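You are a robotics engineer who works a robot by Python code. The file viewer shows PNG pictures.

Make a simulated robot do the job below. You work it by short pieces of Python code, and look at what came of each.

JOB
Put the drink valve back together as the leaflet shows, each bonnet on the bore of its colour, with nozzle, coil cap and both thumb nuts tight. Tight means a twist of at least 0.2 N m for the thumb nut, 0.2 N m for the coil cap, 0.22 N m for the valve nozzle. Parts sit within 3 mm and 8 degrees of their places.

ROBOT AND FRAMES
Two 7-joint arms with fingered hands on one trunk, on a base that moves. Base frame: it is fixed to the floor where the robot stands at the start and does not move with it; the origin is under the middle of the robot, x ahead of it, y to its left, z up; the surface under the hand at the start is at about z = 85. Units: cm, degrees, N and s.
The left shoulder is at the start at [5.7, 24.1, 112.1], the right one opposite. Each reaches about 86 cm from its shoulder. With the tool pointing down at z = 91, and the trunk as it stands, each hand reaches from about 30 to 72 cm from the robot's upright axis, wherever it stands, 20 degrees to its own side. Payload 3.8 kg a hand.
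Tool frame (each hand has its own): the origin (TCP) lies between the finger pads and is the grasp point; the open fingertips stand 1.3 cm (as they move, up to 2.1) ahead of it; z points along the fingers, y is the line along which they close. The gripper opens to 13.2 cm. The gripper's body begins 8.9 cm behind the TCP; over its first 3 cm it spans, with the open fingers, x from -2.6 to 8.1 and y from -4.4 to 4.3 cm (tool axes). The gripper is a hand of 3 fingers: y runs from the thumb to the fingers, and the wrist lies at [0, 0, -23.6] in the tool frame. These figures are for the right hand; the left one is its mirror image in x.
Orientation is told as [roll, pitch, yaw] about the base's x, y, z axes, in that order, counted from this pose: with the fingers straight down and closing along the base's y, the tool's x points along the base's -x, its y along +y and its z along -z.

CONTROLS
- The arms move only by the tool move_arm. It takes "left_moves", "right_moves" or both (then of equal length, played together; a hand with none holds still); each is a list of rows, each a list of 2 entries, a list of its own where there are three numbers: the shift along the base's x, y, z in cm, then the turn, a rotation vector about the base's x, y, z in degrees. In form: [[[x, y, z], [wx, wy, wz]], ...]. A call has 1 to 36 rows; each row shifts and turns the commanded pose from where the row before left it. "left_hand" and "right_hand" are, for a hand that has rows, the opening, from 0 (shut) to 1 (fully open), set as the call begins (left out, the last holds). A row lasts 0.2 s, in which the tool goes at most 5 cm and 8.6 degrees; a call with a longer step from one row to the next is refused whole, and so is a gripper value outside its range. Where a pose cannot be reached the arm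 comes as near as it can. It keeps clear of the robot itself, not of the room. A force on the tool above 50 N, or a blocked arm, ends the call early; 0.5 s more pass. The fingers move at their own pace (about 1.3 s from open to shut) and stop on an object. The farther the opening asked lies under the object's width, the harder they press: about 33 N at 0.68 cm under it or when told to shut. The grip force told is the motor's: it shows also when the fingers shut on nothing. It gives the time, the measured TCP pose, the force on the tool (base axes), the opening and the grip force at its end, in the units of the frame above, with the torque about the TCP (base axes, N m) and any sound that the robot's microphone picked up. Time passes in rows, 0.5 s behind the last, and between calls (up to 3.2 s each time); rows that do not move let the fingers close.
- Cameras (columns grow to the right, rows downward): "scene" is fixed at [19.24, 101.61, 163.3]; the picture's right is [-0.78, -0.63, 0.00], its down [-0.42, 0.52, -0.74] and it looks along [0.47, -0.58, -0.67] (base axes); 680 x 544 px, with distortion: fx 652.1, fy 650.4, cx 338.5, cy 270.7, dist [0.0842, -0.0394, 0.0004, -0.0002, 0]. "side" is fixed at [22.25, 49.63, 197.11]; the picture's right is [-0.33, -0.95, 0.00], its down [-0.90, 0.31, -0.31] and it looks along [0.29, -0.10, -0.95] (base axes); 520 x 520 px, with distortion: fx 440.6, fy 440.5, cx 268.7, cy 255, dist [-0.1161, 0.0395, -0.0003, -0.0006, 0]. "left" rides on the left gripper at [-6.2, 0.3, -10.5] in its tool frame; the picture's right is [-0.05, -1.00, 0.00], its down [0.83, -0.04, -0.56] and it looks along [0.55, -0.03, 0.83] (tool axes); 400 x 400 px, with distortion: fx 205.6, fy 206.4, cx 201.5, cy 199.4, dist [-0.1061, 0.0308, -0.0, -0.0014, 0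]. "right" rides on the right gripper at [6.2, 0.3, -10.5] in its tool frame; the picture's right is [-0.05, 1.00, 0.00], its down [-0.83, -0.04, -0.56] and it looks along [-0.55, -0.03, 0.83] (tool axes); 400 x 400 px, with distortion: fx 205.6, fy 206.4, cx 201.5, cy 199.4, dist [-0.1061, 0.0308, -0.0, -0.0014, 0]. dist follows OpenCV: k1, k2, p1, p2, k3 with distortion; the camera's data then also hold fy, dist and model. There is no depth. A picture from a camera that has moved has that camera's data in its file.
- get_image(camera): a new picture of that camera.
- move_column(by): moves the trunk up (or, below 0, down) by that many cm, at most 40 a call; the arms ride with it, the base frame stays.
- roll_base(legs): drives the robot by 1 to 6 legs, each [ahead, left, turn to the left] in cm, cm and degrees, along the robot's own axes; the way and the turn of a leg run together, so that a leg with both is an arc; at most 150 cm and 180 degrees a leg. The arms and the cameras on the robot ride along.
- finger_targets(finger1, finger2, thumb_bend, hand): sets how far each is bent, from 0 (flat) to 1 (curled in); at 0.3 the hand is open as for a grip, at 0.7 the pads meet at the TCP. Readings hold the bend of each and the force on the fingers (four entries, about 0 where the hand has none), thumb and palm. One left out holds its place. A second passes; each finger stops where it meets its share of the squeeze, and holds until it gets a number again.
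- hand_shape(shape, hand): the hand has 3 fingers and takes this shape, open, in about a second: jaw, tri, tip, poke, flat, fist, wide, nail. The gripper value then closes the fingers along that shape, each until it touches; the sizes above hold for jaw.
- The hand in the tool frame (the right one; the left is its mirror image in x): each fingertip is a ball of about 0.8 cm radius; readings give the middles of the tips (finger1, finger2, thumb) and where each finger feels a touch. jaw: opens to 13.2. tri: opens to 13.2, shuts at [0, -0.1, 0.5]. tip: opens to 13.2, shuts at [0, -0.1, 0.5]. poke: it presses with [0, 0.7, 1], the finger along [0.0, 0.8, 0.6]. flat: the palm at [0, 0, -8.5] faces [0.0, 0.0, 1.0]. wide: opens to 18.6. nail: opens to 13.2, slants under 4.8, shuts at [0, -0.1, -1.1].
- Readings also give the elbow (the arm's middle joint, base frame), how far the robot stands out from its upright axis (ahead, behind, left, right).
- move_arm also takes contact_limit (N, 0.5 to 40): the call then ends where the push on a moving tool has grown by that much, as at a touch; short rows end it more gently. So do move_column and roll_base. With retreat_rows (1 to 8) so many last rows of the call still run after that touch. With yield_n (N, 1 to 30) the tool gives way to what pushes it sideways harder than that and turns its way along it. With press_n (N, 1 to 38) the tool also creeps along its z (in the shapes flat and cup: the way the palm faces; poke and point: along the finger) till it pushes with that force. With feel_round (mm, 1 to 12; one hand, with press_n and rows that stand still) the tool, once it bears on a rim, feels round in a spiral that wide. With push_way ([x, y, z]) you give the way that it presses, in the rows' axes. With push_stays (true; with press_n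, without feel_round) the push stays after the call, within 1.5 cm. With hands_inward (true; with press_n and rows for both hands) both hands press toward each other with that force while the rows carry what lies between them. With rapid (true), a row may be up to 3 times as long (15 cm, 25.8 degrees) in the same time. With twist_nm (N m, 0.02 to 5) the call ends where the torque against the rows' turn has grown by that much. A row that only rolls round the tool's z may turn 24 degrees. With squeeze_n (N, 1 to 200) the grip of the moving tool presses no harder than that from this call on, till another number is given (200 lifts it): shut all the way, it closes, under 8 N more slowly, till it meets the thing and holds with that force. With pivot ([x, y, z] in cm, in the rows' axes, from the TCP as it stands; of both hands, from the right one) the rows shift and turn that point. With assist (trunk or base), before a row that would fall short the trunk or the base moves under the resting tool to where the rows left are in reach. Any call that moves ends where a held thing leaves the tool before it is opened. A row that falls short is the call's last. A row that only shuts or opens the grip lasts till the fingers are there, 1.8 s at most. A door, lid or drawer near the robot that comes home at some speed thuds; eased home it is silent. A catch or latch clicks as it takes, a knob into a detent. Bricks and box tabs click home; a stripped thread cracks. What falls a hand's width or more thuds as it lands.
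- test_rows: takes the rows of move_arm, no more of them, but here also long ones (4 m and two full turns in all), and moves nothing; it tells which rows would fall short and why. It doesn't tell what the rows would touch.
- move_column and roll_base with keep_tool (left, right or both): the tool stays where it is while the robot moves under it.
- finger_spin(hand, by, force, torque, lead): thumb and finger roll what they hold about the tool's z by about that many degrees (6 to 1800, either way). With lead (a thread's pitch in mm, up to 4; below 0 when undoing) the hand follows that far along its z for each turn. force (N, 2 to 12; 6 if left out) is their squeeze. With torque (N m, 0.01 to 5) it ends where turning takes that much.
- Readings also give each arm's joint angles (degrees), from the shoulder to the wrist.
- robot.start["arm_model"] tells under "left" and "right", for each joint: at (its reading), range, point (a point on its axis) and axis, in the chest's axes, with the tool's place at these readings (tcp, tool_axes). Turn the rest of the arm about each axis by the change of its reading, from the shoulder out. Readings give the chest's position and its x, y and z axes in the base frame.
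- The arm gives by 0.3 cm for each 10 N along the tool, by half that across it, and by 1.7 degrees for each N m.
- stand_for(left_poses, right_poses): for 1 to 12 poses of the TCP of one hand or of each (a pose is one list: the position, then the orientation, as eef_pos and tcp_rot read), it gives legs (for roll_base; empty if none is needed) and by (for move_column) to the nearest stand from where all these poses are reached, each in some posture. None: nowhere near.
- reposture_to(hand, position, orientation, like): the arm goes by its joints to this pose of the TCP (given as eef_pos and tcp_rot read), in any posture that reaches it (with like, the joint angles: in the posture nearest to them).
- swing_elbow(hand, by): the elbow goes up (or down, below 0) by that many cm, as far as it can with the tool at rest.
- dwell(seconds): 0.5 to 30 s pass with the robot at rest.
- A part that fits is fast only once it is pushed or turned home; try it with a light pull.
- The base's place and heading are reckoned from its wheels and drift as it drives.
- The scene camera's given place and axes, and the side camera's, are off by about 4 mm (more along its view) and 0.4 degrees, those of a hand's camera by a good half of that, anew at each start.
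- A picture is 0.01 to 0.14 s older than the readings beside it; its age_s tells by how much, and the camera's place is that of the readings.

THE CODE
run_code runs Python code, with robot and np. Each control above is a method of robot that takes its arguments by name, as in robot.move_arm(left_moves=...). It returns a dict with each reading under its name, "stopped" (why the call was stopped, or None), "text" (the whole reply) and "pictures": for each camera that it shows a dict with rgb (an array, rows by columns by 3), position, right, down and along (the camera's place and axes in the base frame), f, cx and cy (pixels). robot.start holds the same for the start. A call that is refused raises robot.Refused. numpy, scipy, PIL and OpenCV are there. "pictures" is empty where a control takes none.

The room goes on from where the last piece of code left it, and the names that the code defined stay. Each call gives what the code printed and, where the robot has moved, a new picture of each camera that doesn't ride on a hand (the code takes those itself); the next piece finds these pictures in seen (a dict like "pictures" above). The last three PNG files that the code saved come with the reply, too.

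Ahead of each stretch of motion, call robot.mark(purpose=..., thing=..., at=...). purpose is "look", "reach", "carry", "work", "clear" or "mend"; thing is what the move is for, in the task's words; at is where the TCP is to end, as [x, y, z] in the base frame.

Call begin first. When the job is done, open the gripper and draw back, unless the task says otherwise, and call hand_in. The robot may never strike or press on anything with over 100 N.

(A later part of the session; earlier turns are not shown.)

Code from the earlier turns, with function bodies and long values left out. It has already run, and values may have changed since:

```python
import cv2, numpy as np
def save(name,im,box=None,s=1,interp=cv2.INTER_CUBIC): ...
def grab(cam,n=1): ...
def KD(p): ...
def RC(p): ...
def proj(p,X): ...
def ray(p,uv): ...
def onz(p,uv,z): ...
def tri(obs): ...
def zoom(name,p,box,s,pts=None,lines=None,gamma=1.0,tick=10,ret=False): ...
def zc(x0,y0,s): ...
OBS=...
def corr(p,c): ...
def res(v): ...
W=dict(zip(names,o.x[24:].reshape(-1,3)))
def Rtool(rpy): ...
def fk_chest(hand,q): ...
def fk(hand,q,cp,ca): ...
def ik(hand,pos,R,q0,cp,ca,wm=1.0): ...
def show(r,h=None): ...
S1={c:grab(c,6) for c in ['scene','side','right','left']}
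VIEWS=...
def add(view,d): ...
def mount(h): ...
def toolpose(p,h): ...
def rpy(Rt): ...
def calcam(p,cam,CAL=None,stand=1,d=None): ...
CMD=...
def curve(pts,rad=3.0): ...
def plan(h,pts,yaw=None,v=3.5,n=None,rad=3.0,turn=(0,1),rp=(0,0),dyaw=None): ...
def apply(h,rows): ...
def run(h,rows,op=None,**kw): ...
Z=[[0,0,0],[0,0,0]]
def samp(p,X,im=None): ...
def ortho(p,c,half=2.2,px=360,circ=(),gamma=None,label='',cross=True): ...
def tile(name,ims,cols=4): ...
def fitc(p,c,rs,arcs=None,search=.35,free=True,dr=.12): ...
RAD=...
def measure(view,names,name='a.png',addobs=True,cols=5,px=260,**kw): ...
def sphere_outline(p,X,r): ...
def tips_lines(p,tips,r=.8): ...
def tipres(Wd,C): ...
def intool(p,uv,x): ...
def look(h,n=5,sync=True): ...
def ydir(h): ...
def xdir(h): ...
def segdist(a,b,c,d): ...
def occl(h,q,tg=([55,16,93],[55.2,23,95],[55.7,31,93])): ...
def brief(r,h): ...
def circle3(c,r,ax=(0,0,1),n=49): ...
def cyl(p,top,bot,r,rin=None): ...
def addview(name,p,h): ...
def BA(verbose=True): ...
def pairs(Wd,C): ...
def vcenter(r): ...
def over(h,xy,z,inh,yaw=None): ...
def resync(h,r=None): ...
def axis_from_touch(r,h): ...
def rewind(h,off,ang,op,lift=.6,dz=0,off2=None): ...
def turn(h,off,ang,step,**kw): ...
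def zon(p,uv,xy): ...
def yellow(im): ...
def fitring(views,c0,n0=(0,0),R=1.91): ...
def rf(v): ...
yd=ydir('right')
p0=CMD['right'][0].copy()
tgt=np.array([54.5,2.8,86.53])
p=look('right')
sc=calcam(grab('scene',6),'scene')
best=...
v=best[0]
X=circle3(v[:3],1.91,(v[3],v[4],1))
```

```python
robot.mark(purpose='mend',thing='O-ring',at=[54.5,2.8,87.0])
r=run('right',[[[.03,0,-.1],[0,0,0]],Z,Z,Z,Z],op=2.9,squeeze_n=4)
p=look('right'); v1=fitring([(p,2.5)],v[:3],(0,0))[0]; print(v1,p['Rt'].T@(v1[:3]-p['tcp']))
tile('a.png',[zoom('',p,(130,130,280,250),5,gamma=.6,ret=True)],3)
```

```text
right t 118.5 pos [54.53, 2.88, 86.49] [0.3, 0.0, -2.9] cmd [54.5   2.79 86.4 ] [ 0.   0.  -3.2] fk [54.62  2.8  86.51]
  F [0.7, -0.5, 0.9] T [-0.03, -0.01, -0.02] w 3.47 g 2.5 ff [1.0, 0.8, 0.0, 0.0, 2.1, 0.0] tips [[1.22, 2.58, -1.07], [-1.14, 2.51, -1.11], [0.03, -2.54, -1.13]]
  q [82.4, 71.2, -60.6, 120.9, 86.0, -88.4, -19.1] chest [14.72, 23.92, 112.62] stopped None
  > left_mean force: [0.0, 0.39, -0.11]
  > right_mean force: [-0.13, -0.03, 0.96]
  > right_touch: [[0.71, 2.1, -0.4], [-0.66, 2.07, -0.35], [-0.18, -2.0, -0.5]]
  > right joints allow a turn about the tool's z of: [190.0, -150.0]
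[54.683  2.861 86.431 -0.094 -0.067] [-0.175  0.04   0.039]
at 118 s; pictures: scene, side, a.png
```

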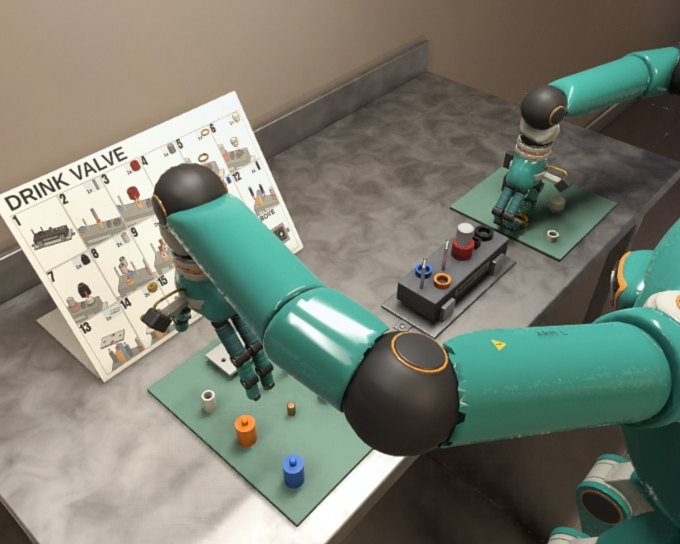

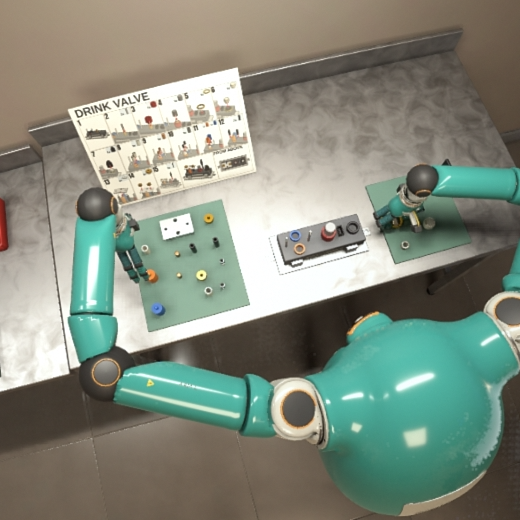

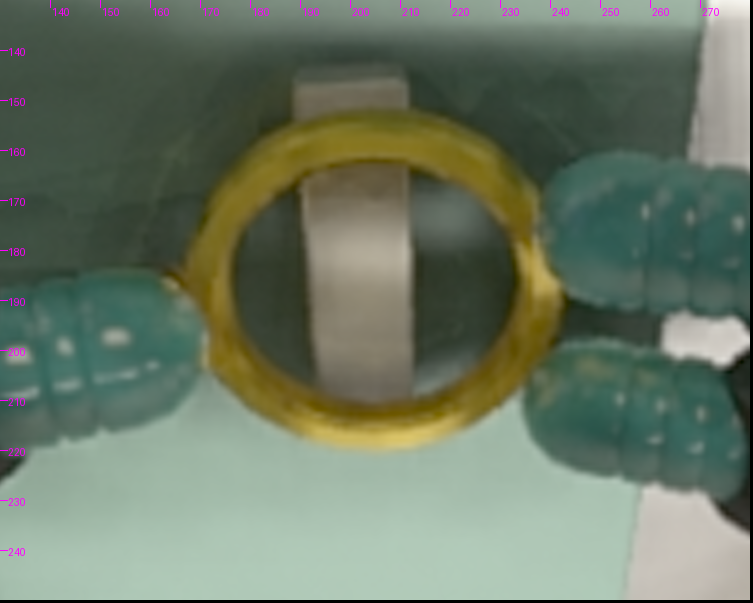

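```python
r=run('right',[[[0,0,.2],[0,0,0]]]*2+[Z]*4)
p=look('right'); c,rs=fitc(p,p['tcp']+p['Rt']@[0,.05,-.35],[1.68,2.14],search=.3); inh=p['Rt'].T@(c-p['tcp']); print(c,rs,'in hand',inh)
tile('a.png',[zoom('',p,(130,130,280,250),5,gamma=.6,ret=True)],3)
```

```text
right t 119.8 pos [54.54, 2.72, 86.76] [0.3, 0.0, -2.9] cmd [54.51  2.83 86.87] [ 0.   0.  -3.2] fk [54.62  2.79 86.89]
  F [-0.5, 0.7, 0.0] T [0.01, 0.0, -0.01] w 3.42 g 3.2 ff [1.5, 1.1, 0.1, 0.0, 2.4, 0.1] tips [[1.2, 2.59, -0.93], [-1.14, 2.51, -1.11], [0.03, -2.54, -1.13]]
  q [82.7, 71.4, -60.3, 121.0, 86.5, -88.7, -19.1] chest [14.73, 23.92, 112.62] stopped None
  > left_mean force: [-0.23, -0.19, 0.16]
  > right_mean force: [-0.09, 0.07, 0.19]
  > right_touch: [[0.68, 2.11, -0.31], [-0.65, 2.12, -0.27], [-0.22, -2.04, -0.5]]
  > right joints allow a turn about the tool's z of: [190.0, -150.0]
[54.436  2.879 87.198] [1.644 2.155] in hand [ 0.096  0.101 -0.35 ]
at 120 s; pictures: scene, side, a.png
```

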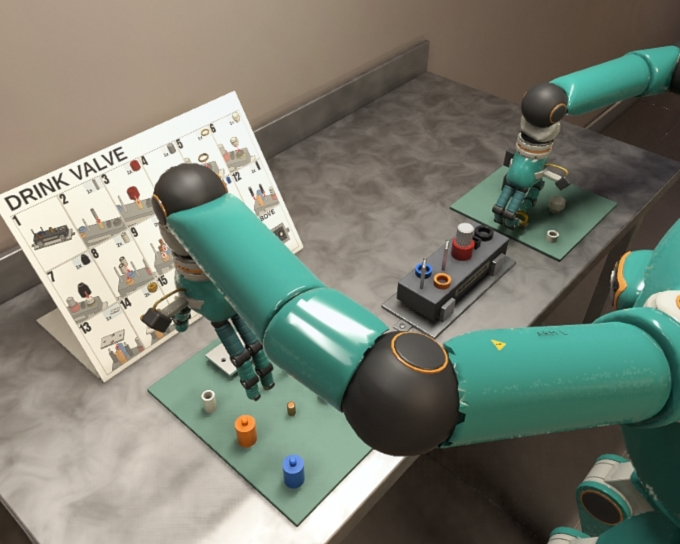

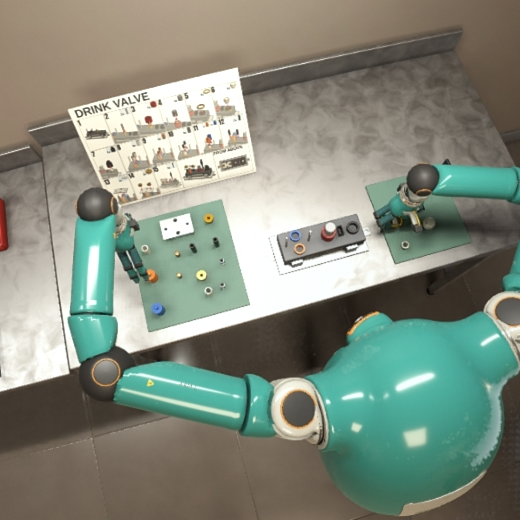

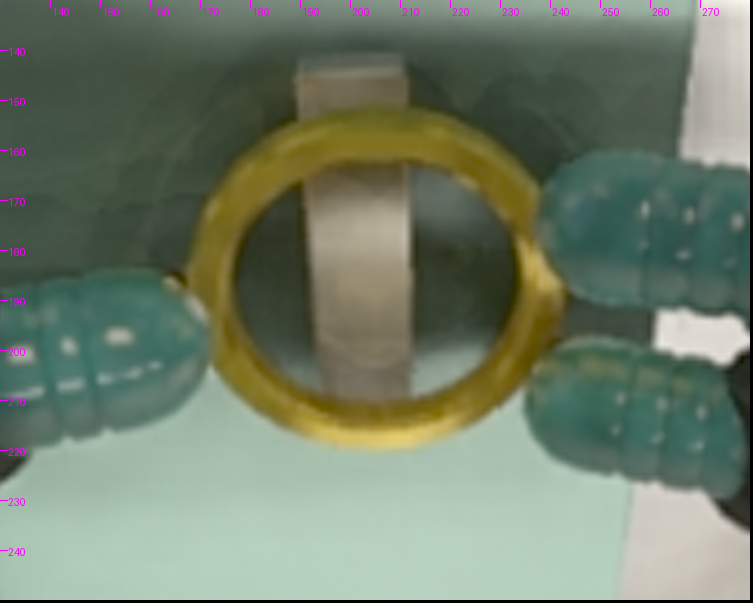

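```python
robot.mark(purpose='carry',thing='O-ring',at=[54.8,16.1,93.0])
inh0=inh.copy()
r=run('right',plan('right',[CMD['right'][0]+[0,0,1.2]],v=.3)+[Z]*2)
p=look('right'); c,rs=fitc(p,p['tcp']+p['Rt']@inh,[1.66,2.15],search=.3); inh=p['Rt'].T@(c-p['tcp']); print(c,rs,'in hand',inh,inh0)
if r['stopped'] is None and np.abs(inh-inh0).max()<.06:
    p0=CMD['right'][0].copy()
    tgt=over('right',W['boss'],92.7,inh*[.5,1,0],yaw=-93.2)
    r=run('right',plan('right',[p0+[0,0,5],[54.6,10.5,95],tgt+[0,0,2],tgt],yaw=-93.2,v=2.0,rad=3,turn=(.1,.75)))
    p=look('right'); sc=calcam(grab('scene',6),'scene')
    c,rs=fitc(p,p['tcp']+p['Rt']@inh,[1.66,2.15],search=.2); inh=p['Rt'].T@(c-p['tcp']); print(c,rs,'in hand',inh)
    tile('a.png',[zoom('',p,(140,120,270,240),5,gamma=.6,ret=True,lines=cyl(p,W['boss'],90.85,1.67,1.05)),zoom('',sc,(455,195,515,255),10,gamma=.6,ret=True,lines=[proj(sc,circle3(c,1.91))])],3)
```

```text
right t 121.6 pos [54.49, 2.71, 88.06] [0.3, 0.0, -2.9] cmd [54.53  2.78 88.05] [ 0.   0.  -3.2] fk [54.53  2.78 88.07]
  F [-1.1, -0.4, 0.1] T [-0.01, -0.02, -0.01] w 3.42 g 2.3 ff [1.5, 1.1, 0.0, 0.0, 2.4, 0.1] tips [[1.2, 2.59, -0.93], [-1.14, 2.51, -1.11], [0.03, -2.54, -1.13]]
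  q [83.7, 71.9, -59.4, 121.3, 88.1, -89.8, -19.0] chest [14.73, 23.92, 112.62] stopped None
  > left_mean force: [0.0, 0.32, 0.17]
  > right_mean force: [-0.5, -0.22, -0.44]
  > right_touch: [[0.72, 2.11, -0.29], [-0.7, 2.06, -0.32], [-0.18, -1.96, -0.52]]
  > right joints allow a turn about the tool's z of: [190.0, -150.0]
[54.414  2.832 88.409] [1.635 2.236] in hand [ 0.04   0.087 -0.35 ] [ 0.096  0.101 -0.35 ]
right t 125.8 pos [54.78, 16.13, 92.59] [0.4, 0.0, -93.0] cmd [54.71 16.1  92.7 ] [  0.    0.  -93.2] fk [54.72 16.11 92.58]
  F [-0.1, -0.5, -0.5] T [-0.01, -0.02, -0.02] w 3.42 g 3.6 ff [1.5, 1.1, 0.1, 0.1, 2.4, 0.0] tips [[1.2, 2.59, -0.93], [-1.14, 2.51, -1.11], [0.03, -2.54, -1.13]]
  q [98.9, 50.7, -63.8, 113.6, 91.1, -96.0, 87.0] chest [14.61, 23.91, 112.59] stopped None
  > right_touch: [[0.75, 2.1, -0.33], [-0.64, 2.06, -0.31], [-0.2, -1.99, -0.55]]
  > right joints allow a turn about the tool's z of: [80.0, -250.0]
[54.787 16.043 92.965] [1.72  2.205] in hand [-0.082  0.092 -0.349]
at 126 s; pictures: scene, side, a.png
```

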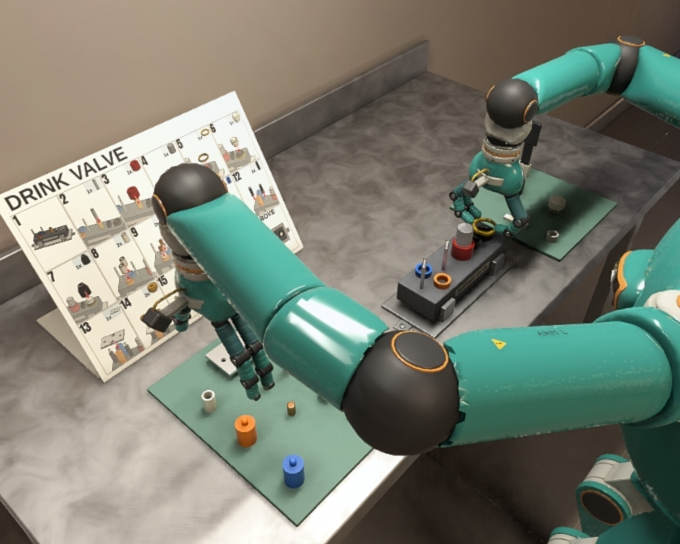

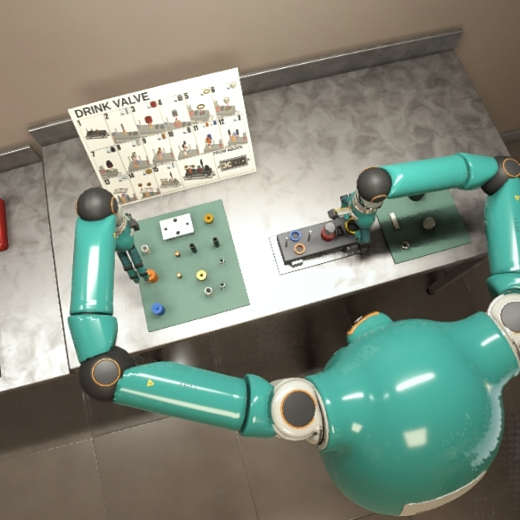

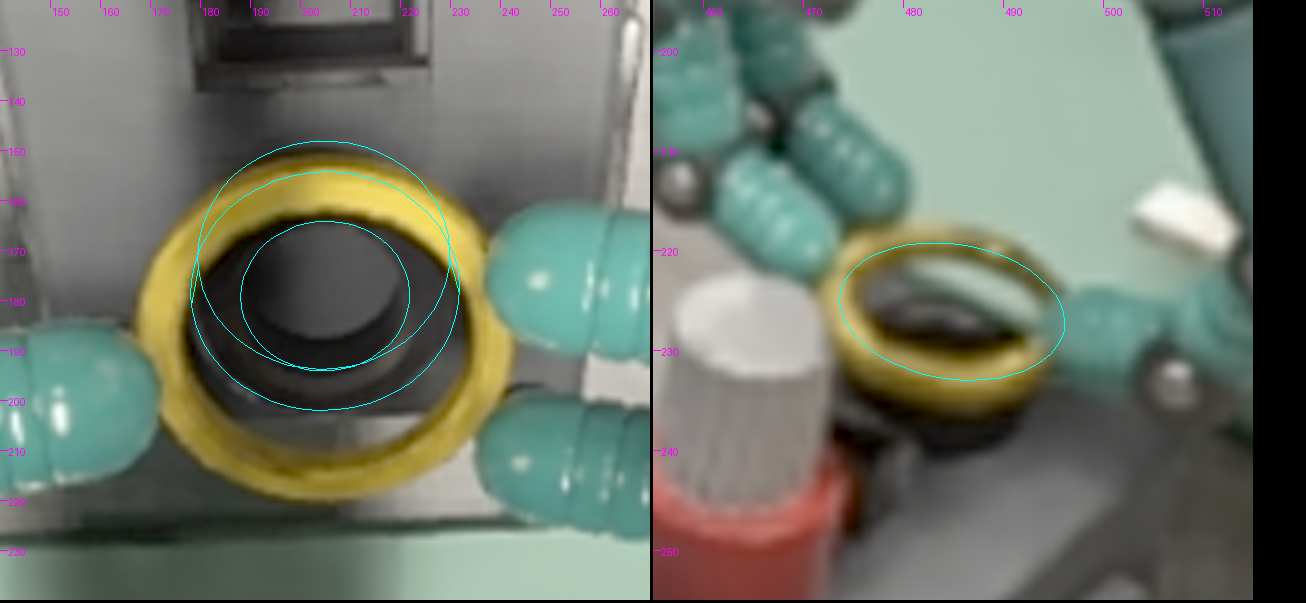

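```python
v,f=fitring([(p,2.5),(sc,.8)],c,(0,0),R=1.89); print(v,f)
v2,f=fitring([(p,2.5)],c,(0,0),R=1.89); print(v2,f)
X=circle3(v[:3],1.89,(v[3],v[4],1))
cb,rb=fitc(p,W['boss'],[1.05,1.66],arcs=[(-80,80),(-50,50)],search=.2,free=False); print('boss top',cb)
for z in(90.85,91.0): print('floor',fitc(p,np.r_[W['boss'][:2],z],[1.05],arcs=[(-70,70)],search=.25,free=False))
tile('a.png',[ortho(p,W['boss'],2.3,600,[(cb[0],cb[1],1.05),(cb[0],cb[1],1.66)],gamma=.45),zoom('',sc,(455,195,515,255),10,gamma=.6,ret=True,lines=[proj(sc,X)])],3)
```

```text
[54.773 16.136 92.894 -0.127  0.053] -1.7200160026550293
[54.743 15.919 92.527 -0.071  0.156] -0.9595167636871338
boss top [54.726 16.055 91.868]
floor (array([54.757, 16.016, 90.85 ]), array([1.05]))
floor (array([54.752, 16.111, 91.   ]), array([1.05]))
at 126 s; pictures: a.png
```

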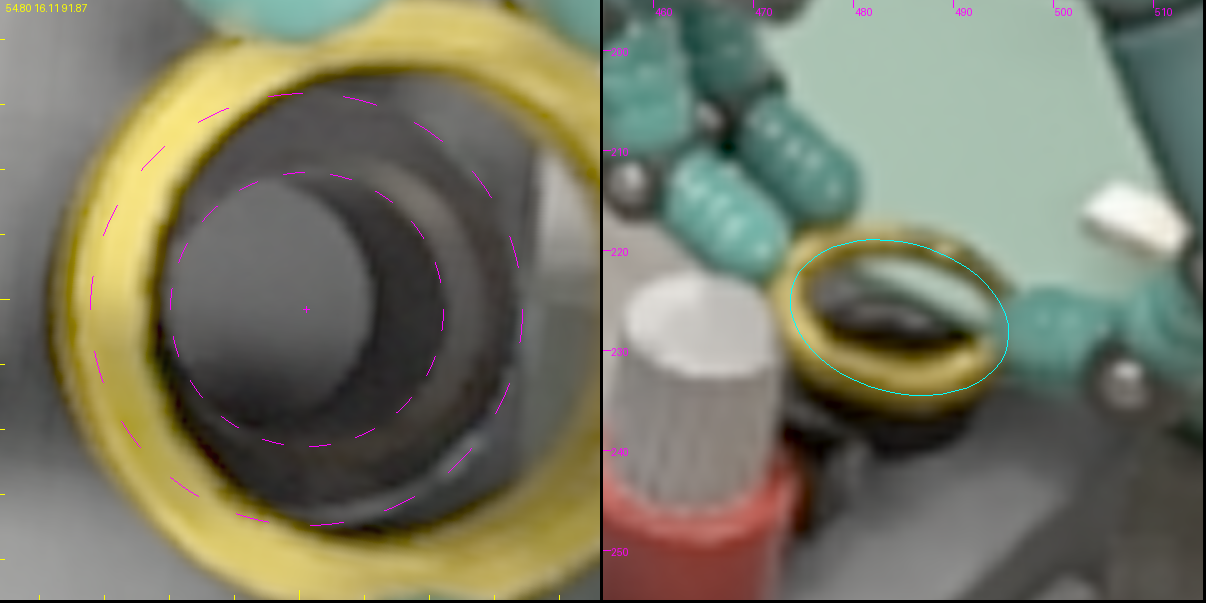

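```python
p0=CMD['right'][0].copy(); tgt=p0+[-.04,-.02,0]; tgt[2]=90.35
robot.mark(purpose='carry',thing='O-ring',at=tgt.tolist())
r=run('right',plan('right',[np.r_[tgt[:2],92.2],tgt],v=.25,rad=.2),contact_limit=5)
p=look('right'); sc=calcam(grab('scene',6),'scene'); print(p['tcp'])
tile('a.png',[zoom('',p,(140,130,270,250),5,gamma=.5,ret=True),zoom('',sc,(455,195,515,255),10,gamma=.5,ret=True)],3)
```

```text
right t 128.4 pos [54.78, 16.03, 90.85] [0.5, 0.0, -92.8] cmd [54.66 16.11 90.35] [  0.    0.  -93.2] fk [54.7  16.12 90.86]
  F [0.4, -0.2, 1.3] T [0.01, 0.03, -0.01] w 3.48 g 4.2 ff [2.1, 1.3, 0.0, 0.0, 3.4, 0.0] tips [[1.18, 2.55, -1.13], [-1.14, 2.51, -1.11], [-0.05, -2.72, -1.15]]
  q [97.2, 50.3, -64.8, 113.8, 89.0, -94.8, 86.9] chest [14.6, 23.91, 112.58] stopped stopped in row 10 (right hand): the force on the tool changed by as much as was asked; the commanded pose now lies on the row's line, as far along as the tool got
  > right_touch: [[0.63, 2.02, -0.44], [-0.76, 1.99, -0.38], [-0.19, -2.0, -0.65]]
  > right joints allow a turn about the tool's z of: [80.0, -250.0]
  > stopped in row 10 (right hand): the force on the tool changed by as much as was asked; the commanded pose now lies on the row's line, as far along as the tool got
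[54.728 16.091 90.839]
at 128 s; pictures: scene, side, a.png
```

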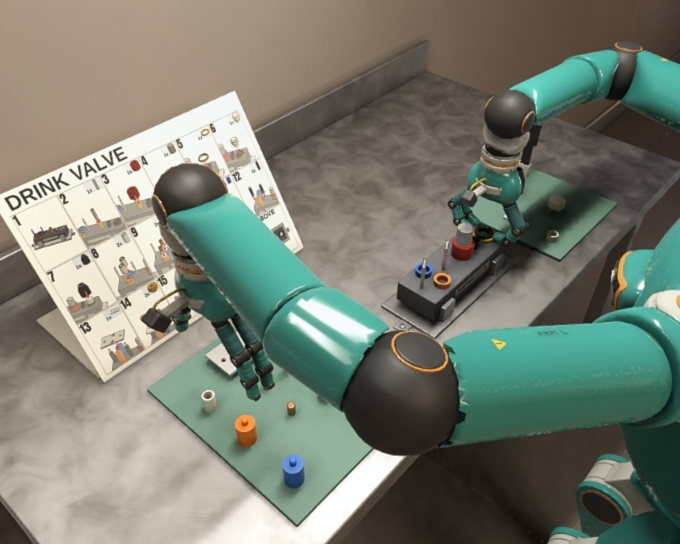

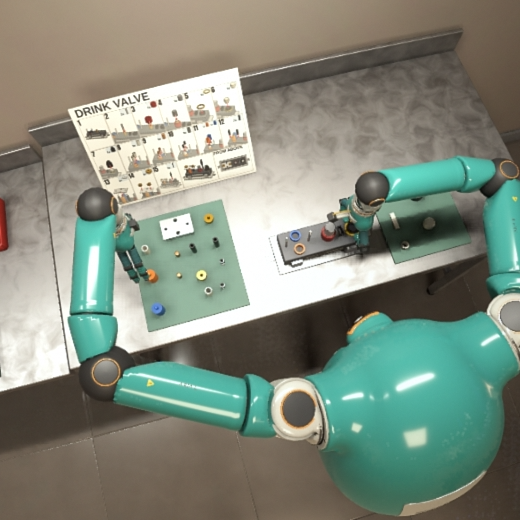

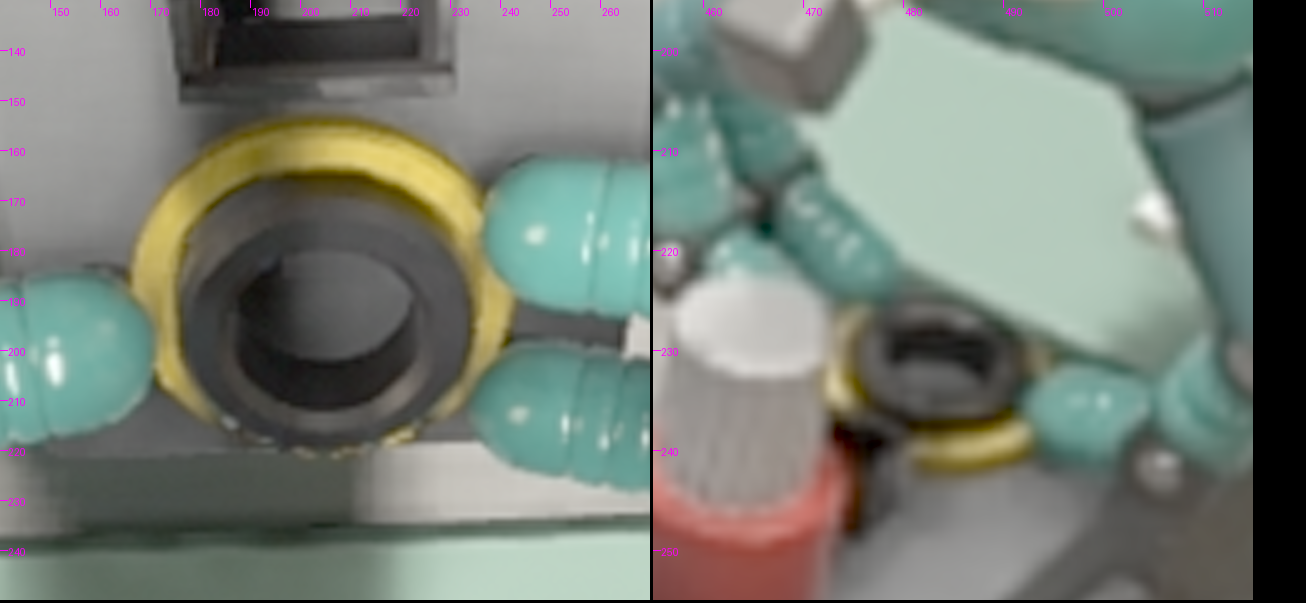

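```python
p0=CMD['right'][0].copy()
robot.mark(purpose='clear',thing='O-ring',at=(p0+[0,0,5]).tolist())
r=run('right',[[[0,0,.05],[0,0,0]],[[0,0,.1],[0,0,0]],[[0,0,.15],[0,0,0]]]+plan('right',[p0+[0,0,4.7]],v=1.5),op=4.8,squeeze_n=10)
p=look('right'); addview('r10',p,'right'); sc=calcam(grab('scene',6),'scene')
X=circle3(np.r_[W['boss'][:2],91.2],1.9)
tile('a.png',[zoom('',p,(150,110,260,210),6,gamma=.5,ret=True,lines=[proj(p,X)]),zoom('',sc,(455,205,515,255),12,gamma=.5,ret=True,lines=[proj(sc,X)])],3)
```

```text
right t 131.2 pos [54.69, 16.05, 95.83] [0.5, 0.0, -92.8] cmd [54.73 16.09 95.84] [  0.    0.  -93.2] fk [54.78 16.03 95.84]
  F [-0.5, -0.1, 0.3] T [-0.01, 0.0, -0.01] w 4.85 g 0.1 ff [0.1, 0.0, 0.0, 0.0, 0.0, 0.1] tips [[1.2, 3.19, -1.11], [-1.2, 3.22, -1.1], [-0.05, -3.26, -1.23]]
  q [101.6, 51.2, -61.2, 112.8, 94.7, -98.9, 86.9] chest [14.61, 23.9, 112.59] stopped None
  > right joints allow a turn about the tool's z of: [80.0, -260.0]
at 131 s; pictures: scene, side, a.png
```

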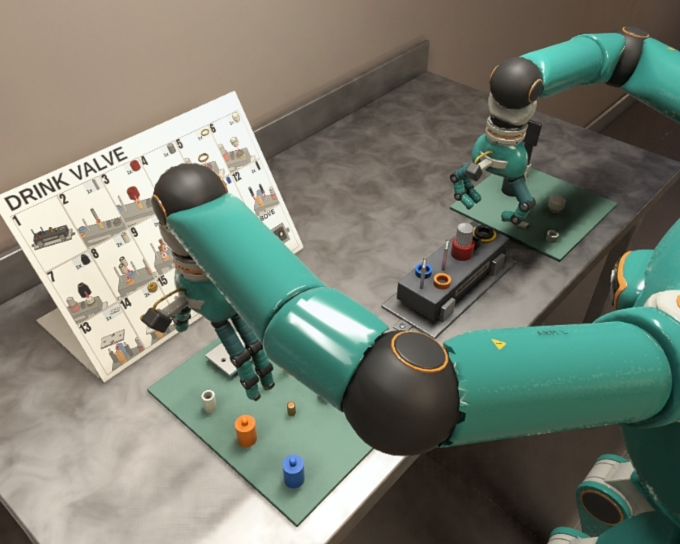

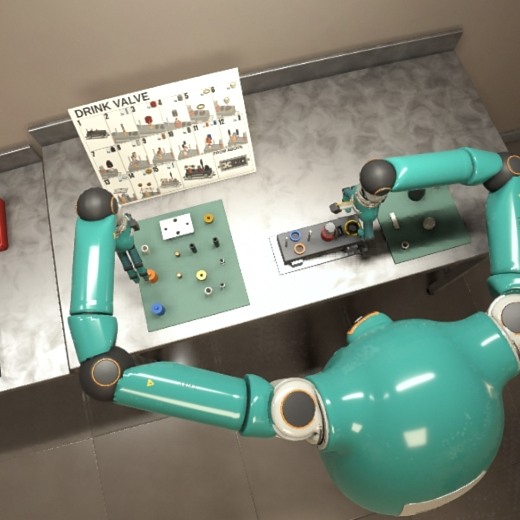

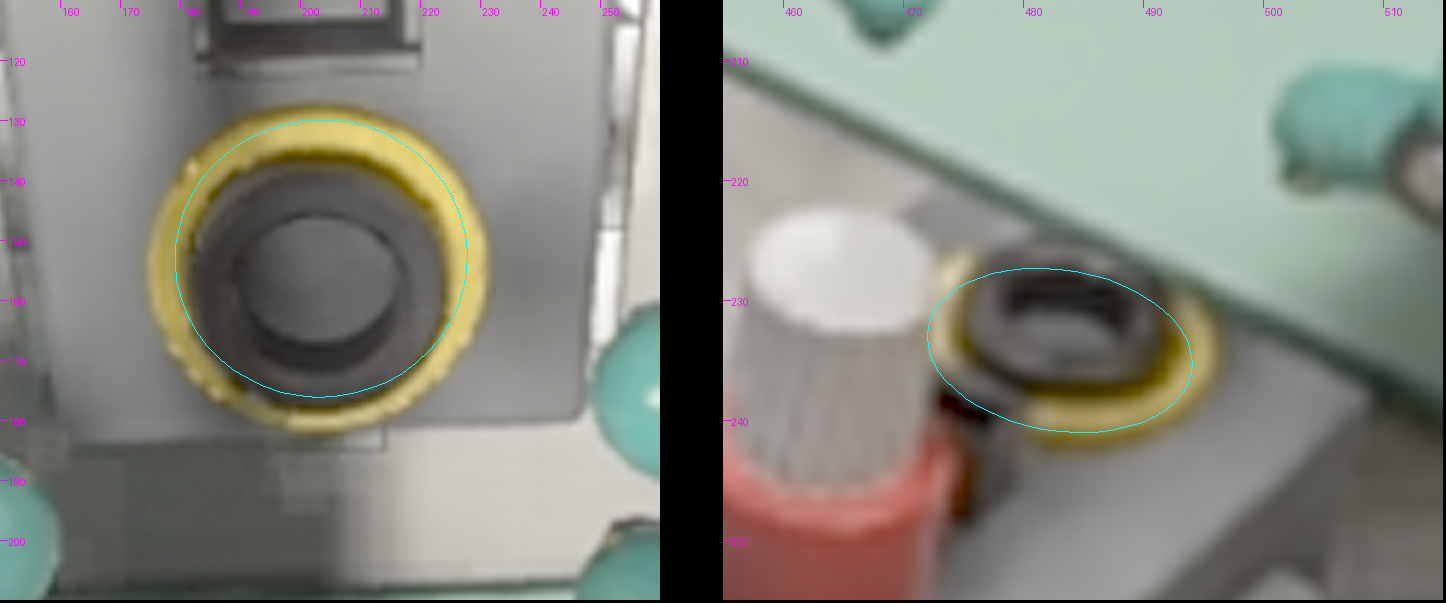

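```python
cb,rb=fitc(p,W['boss'],[1.05],arcs=[(-180,180)],search=.2); print('boss hole',cb,rb)
cr,rr_=fitc(p,np.r_[W['boss'][:2],91.2],[2.17],search=.25); print('ring',cr,rr_)
tgt=np.array([50.39,-5.42,92.2])
robot.mark(purpose='reach',thing='diffuser',at=tgt.tolist())
r=robot.hand_shape(shape='tip',hand='right'); brief(r,'right')
p0=CMD['right'][0].copy()
r=run('right',plan('right',[[51,0,96],tgt],v=3,rad=6),op=4.1)
p=look('right'); addview('r11',p,'right'); sc=calcam(grab('scene',6),'scene')
RAD['diff']=[1.46]; measure('r11',['diff'],'b.png',search=.3,px=400)
tile('a.png',[zoom('',p,(140,100,270,230),5,gamma=.7,ret=True),zoom('',sc,(525,165,590,230),10,gamma=.6,ret=True)])
```

```text
boss hole [54.745 15.955 91.868] [1.045]
ring [54.724 15.923 91.2  ] [2.2]
right t 132.1 pos [54.7, 16.08, 95.82] [0.5, 0.0, -92.8] cmd [54.72 16.02 95.89] [  0.    0.  -93.2] fk [54.74 16.1  95.83]
  F [0.9, -0.2, -0.4] T [-0.05, -0.02, -0.01] w 13.06 g 0.1 ff [0.0, 0.1, 0.1, 0.0, 0.0, 0.0] tips [[1.18, 7.34, 0.53], [-1.22, 7.33, 0.48], [0.04, -7.31, 0.57]]
  q [101.6, 51.1, -61.2, 112.8, 94.7, -98.9, 86.9] chest [14.61, 23.91, 112.59] stopped None
right t 134.6 pos [50.33, -5.37, 92.17] [0.5, 0.0, -92.8] cmd [50.39 -5.42 92.2 ] [  0.    0.  -93.2] fk [50.4  -5.36 92.2 ]
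  F [0.4, 0.3, 0.1] T [-0.02, 0.04, 0.03] w 4.18 g 0.2 ff [0.1, 0.0, 0.1, 0.0, 0.0, 0.1] tips [[1.2, 2.85, 0.51], [-1.25, 2.79, 0.45], [-0.06, -3.01, 0.39]]
  q [79.0, 91.7, -54.1, 129.2, 96.4, -86.1, 61.1] chest [14.57, 24.0, 112.95] stopped None
  > right joints allow a turn about the tool's z of: [110.0, -230.0]
diff [50.41 -5.5  88.37] d [ 0.1  -0.07] r [1.46]
at 135 s; pictures: scene, side, b.png, a.png
```

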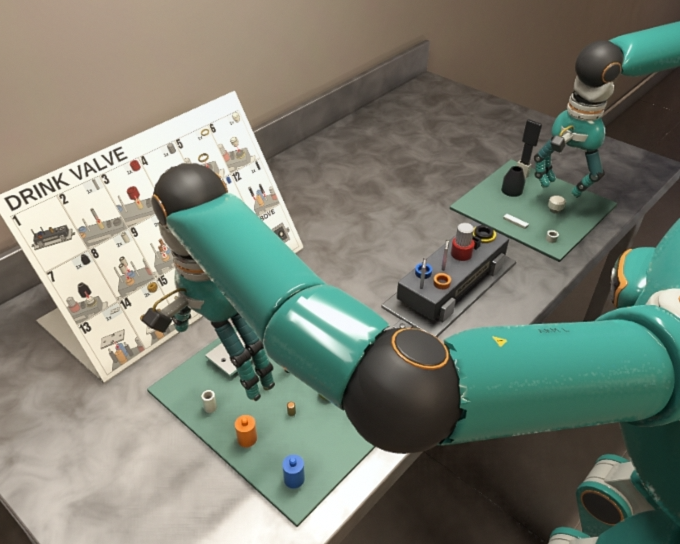

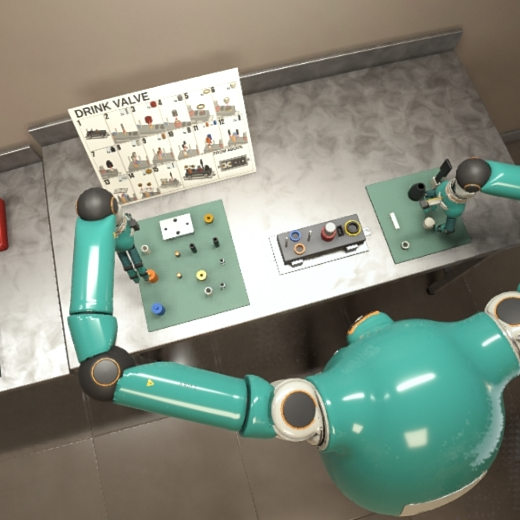

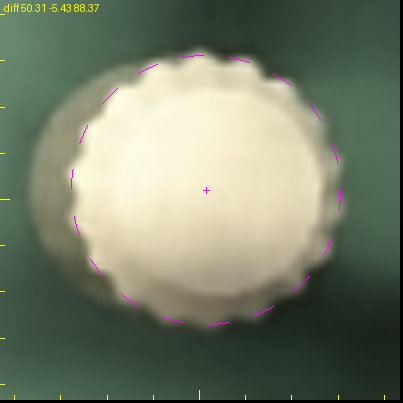

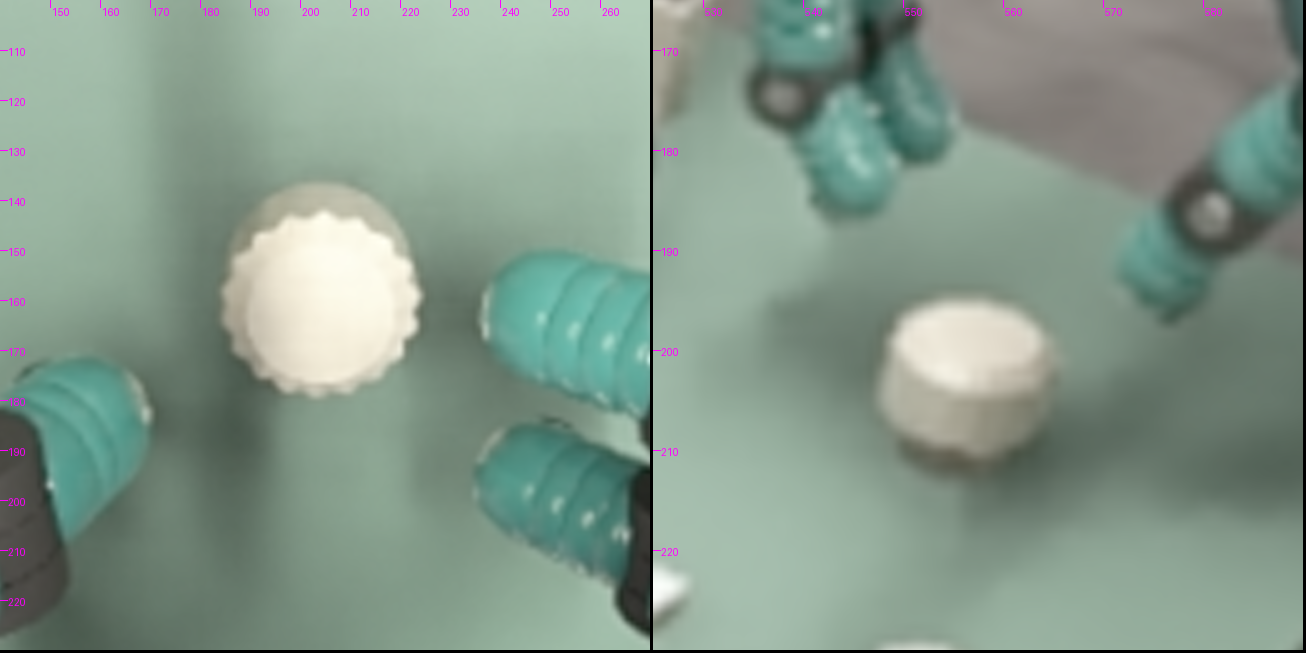

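```python
_look=look
def look(h,n=5):
    p=_look(h,n); CMD[h][1]=p['Rt'].copy(); return p
p=look('right')
c=onz(p,OBS['diff']['r11'],88.37)
tgt=np.r_[c[:2],88.2]-vcenter(1.46)*ydir('right')
robot.mark(purpose='reach',thing='diffuser',at=tgt.tolist())
r=run('right',plan('right',[tgt+[0,0,2],tgt],v=1.5,yaw=-93.2))
r=run('right',[Z,Z],op=0,squeeze_n=8)
p=look('right')
c,rs=fitc(p,c,[1.46],search=.2); inh=p['Rt'].T@(c-p['tcp']); print(c,rs,'in hand',inh,axis_from_touch(r,'right'))
p0=CMD['right'][0].copy()
tgt=over('right',[54.77,16.05],95.1,inh)
robot.mark(purpose='carry',thing='diffuser',at=tgt.tolist())
r=run('right',plan('right',[p0+[0,0,5],[53.5,10,96.5],tgt+[0,0,1.5],tgt],v=3,rad=4))
p=look('right'); addview('r12',p,'right'); sc=calcam(grab('scene',6),'scene')
c,rs=fitc(p,p['tcp']+p['Rt']@inh,[1.46],search=.2); inh=p['Rt'].T@(c-p['tcp']); print(c,rs,'in hand',inh)
B=np.r_[54.77,16.05,91.87]
tile('a.png',[zoom('',q,b,s,lines=cyl(q,c,c[2]-1.5,1.46)+cyl(q,c-[0,0,1.5],c[2]-2.5,.95)[1:]+[proj(q,circle3(B,1.05)),proj(q,circle3(B-[0,0,.67],2.2))],gamma=.6,ret=True) for q,b,s in[(p,(160,115,250,215),7),(sc,(460,195,510,250),13)]],4)
```

```text
right t 135.8 pos [50.33, -5.38, 88.23] [-0.3, 0.0, -93.3] cmd [50.24 -5.5  88.2 ] [  0.    0.  -93.2] fk [50.34 -5.39 88.2 ]
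  F [-0.9, 0.3, -0.1] T [0.02, -0.01, 0.0] w 4.15 g 0.0 ff [0.0, 0.0, 0.0, 0.1, 0.0, 0.1] tips [[1.2, 2.85, 0.51], [-1.25, 2.79, 0.45], [-0.04, -2.85, 0.46]]
  q [74.6, 89.5, -56.5, 128.7, 91.1, -82.7, 61.8] chest [14.57, 24.0, 112.96] stopped None
  > right joints allow a turn about the tool's z of: [110.0, -230.0]
right t 137.3 pos [50.34, -5.4, 88.26] [-0.3, 0.0, -93.3] cmd [50.24 -5.5  88.2 ] [  0.    0.  -93.2] fk [50.4  -5.37 88.25]
  F [0.6, 0.0, 1.1] T [-0.02, -0.07, -0.01] w 2.43 g 5.7 ff [1.4, 2.2, 0.0, 0.0, 3.6, 0.0] tips [[1.19, 2.16, 0.43], [-1.19, 2.25, 0.5], [-0.04, -1.89, 0.47]]
  q [74.7, 89.5, -56.5, 128.7, 91.1, -82.7, 61.8] chest [14.58, 24.0, 112.95] stopped None
  > left_mean force: [-0.02, -0.1, 0.29]
  > right_mean force: [0.06, 0.13, 0.06]
  > right_touch: [[0.66, 1.61, 0.53], [-0.77, 1.57, 0.48], [-0.1, -1.07, 0.4]]
  > right joints allow a turn about the tool's z of: [110.0, -230.0]
[50.674 -5.541 88.37 ] [1.46] in hand [-0.118  0.345 -0.103] [-0.02   0.355]
right t 140.0 pos [54.4, 15.99, 95.11] [0.1, 0.1, -93.4] cmd [54.43 16.19 95.1 ] [ -0.3  -0.  -93.3] fk [54.32 16.13 95.08]
  F [0.0, 0.3, 0.3] T [-0.02, -0.02, -0.01] w 2.28 g 7.6 ff [3.1, 3.6, 0.0, 0.1, 6.6, 0.1] tips [[1.18, 1.95, 0.51], [-1.23, 2.06, 0.57], [0.01, -1.73, 0.44]]
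  q [100.3, 50.9, -61.5, 113.4, 94.0, -98.2, 87.8] chest [14.49, 23.88, 112.75] stopped None
  > right_touch: [[0.82, 1.45, 0.45], [-0.92, 1.6, 0.44], [-0.06, -1.18, 0.41]]
  > right joints allow a turn about the tool's z of: [80.0, -260.0]
[54.626 15.925 95.181] [1.45] in hand [-0.131  0.331 -0.103]
at 140 s; pictures: scene, side, a.png
```

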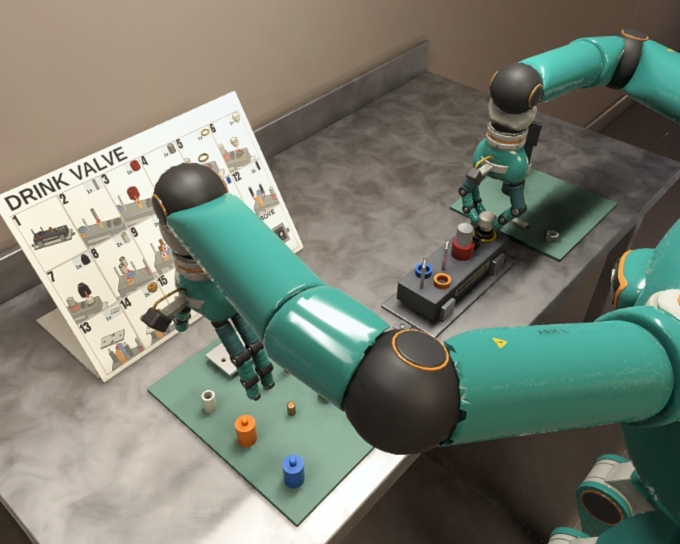

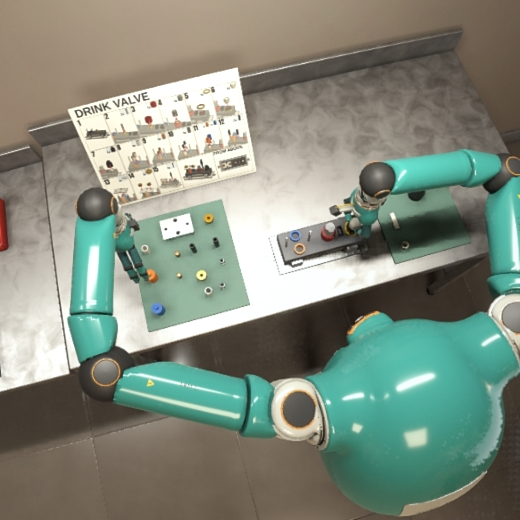

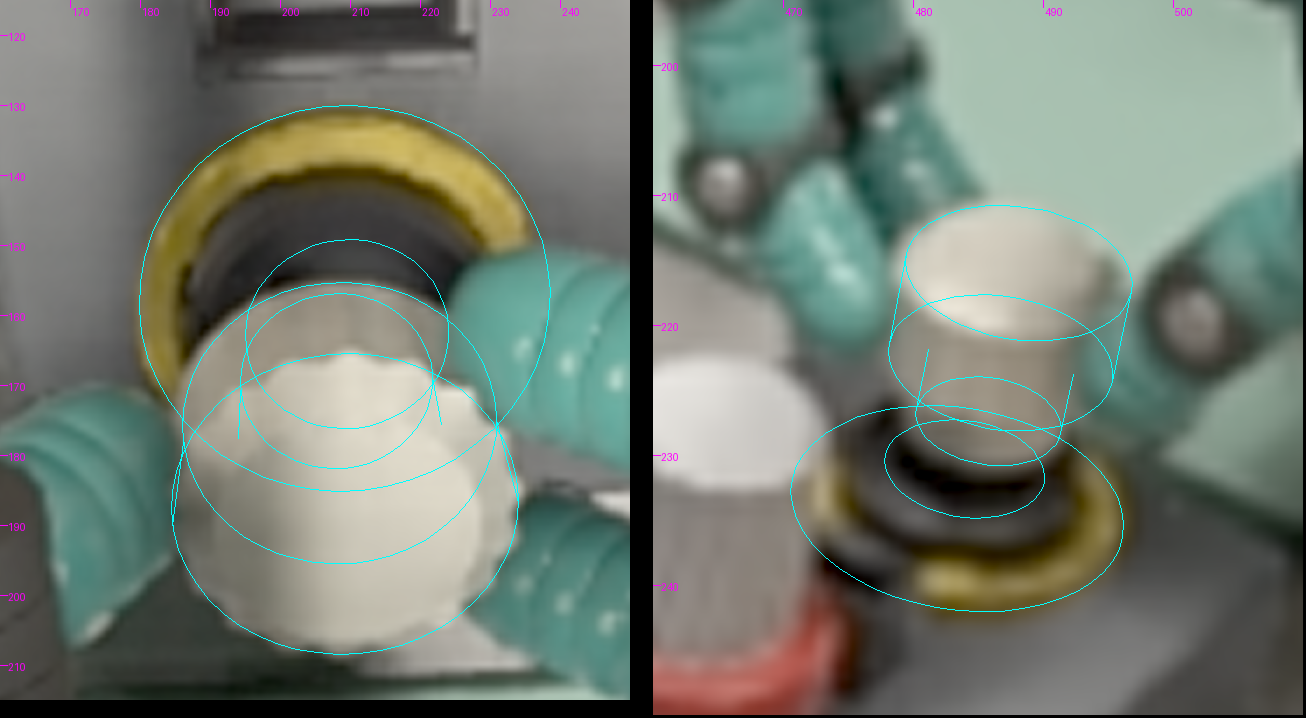

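```python
p0=CMD['right'][0].copy(); tgt=p0+[.09,0,0]; tgt[2]=92.8
robot.mark(purpose='carry',thing='diffuser',at=(tgt+[0,0,.4]).tolist())
r=run('right',plan('right',[np.r_[tgt[:2],94.7],tgt],v=.25,rad=.2),contact_limit=4)
p=look('right'); sc=calcam(grab('scene',6),'scene'); print(p['tcp'])
tile('a.png',[zoom('',q,b,s,gamma=.6,ret=True) for q,b,s in[(p,(160,125,250,225),6),(sc,(460,200,510,250),12)]],4)
```

```text
right t 142.4 pos [54.54, 16.24, 93.34] [0.1, 0.1, -93.4] cmd [54.39 16.08 92.8 ] [  0.1   0.1 -93.4] fk [54.43 16.16 93.36]
  F [0.3, 1.2, 0.9] T [0.03, -0.05, -0.04] w 2.32 g 7.8 ff [3.5, 4.5, 0.0, 0.0, 7.3, 0.0] tips [[1.18, 1.95, 0.51], [-1.16, 2.02, 0.54], [-0.08, -1.83, 0.45]]
  q [98.6, 50.5, -62.5, 113.5, 91.9, -97.0, 87.5] chest [14.49, 23.89, 112.74] stopped stopped in row 10 (right hand): the force on the tool changed by as much as was asked; the commanded pose now lies on the row's line, as far along as the tool got
  > right_touch: [[0.83, 1.52, 0.47], [-0.81, 1.56, 0.54], [-0.11, -1.16, 0.42]]
  > right joints allow a turn about the tool's z of: [80.0, -260.0]
  > heard: snap
  > stopped in row 10 (right hand): the force on the tool changed by as much as was asked; the commanded pose now lies on the row's line, as far along as the tool got
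[54.463 16.186 93.373]
at 142 s; pictures: scene, side, a.png
```

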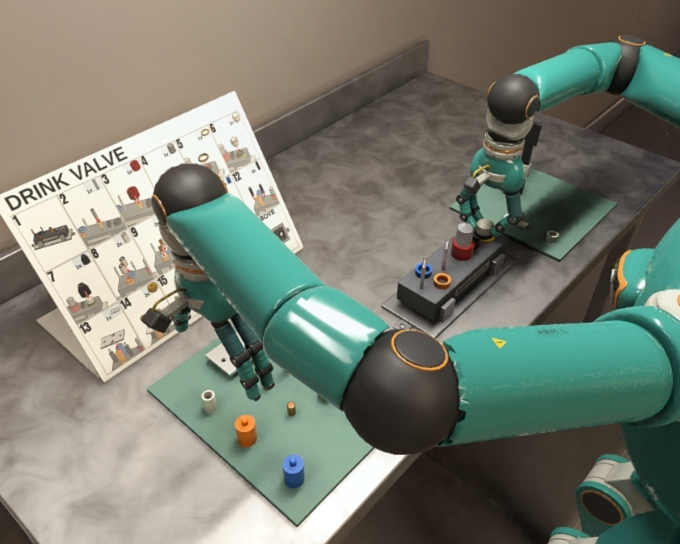

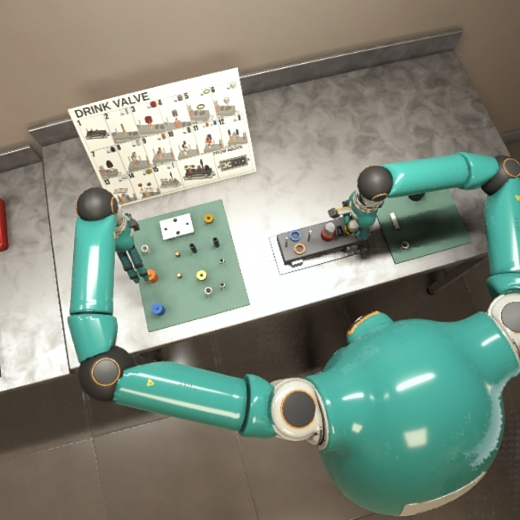

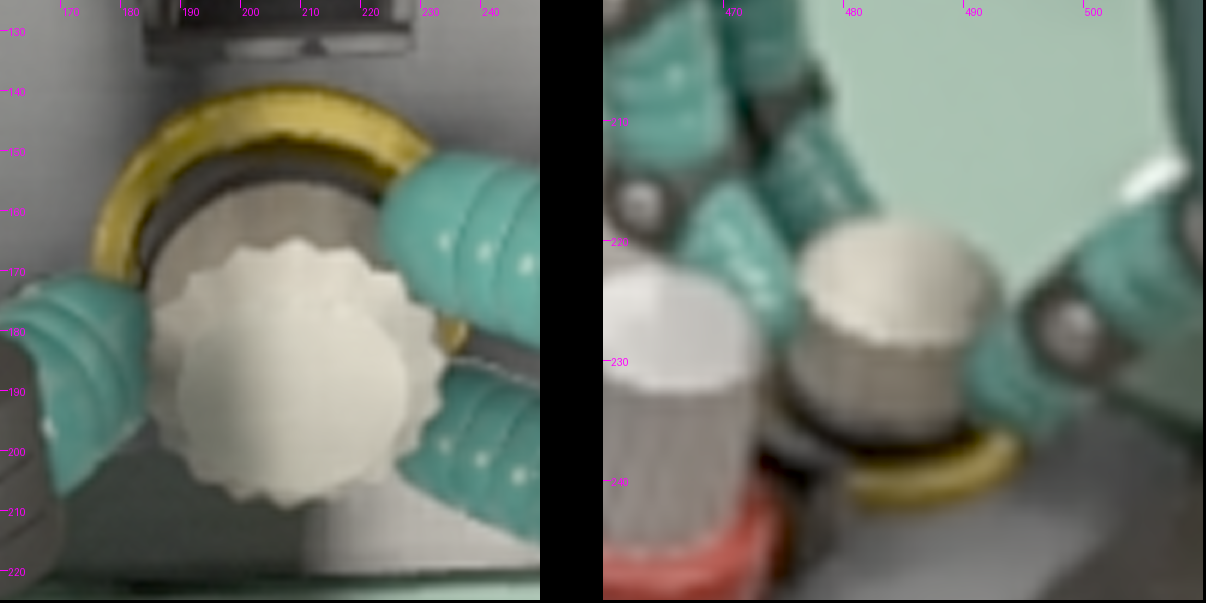

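```python
N=W['nozzle']; q1=calcam(S1['scene'],'scene'); q2=calcam(VIEWS['r7']['p'],'right'); q3=calcam(VIEWS['r5']['p'],'right')
prof=[(85.85,2.12),(88.6,2.05),(91.0,1.2)]
L=lambda q:[proj(q,circle3([N[0],N[1],z],r)) for z,r in prof]
tile('a.png',[zoom('',q,b,s,gamma=.5,ret=True,lines=L(q) if k else None) for k in(0,1) for q,b,s in[(q1,(495,158,532,202),11),(q2,(170,218,225,295),7),(q3,(160,195,215,272),7)]],3)
```

```text
at 142 s; pictures: a.png
```

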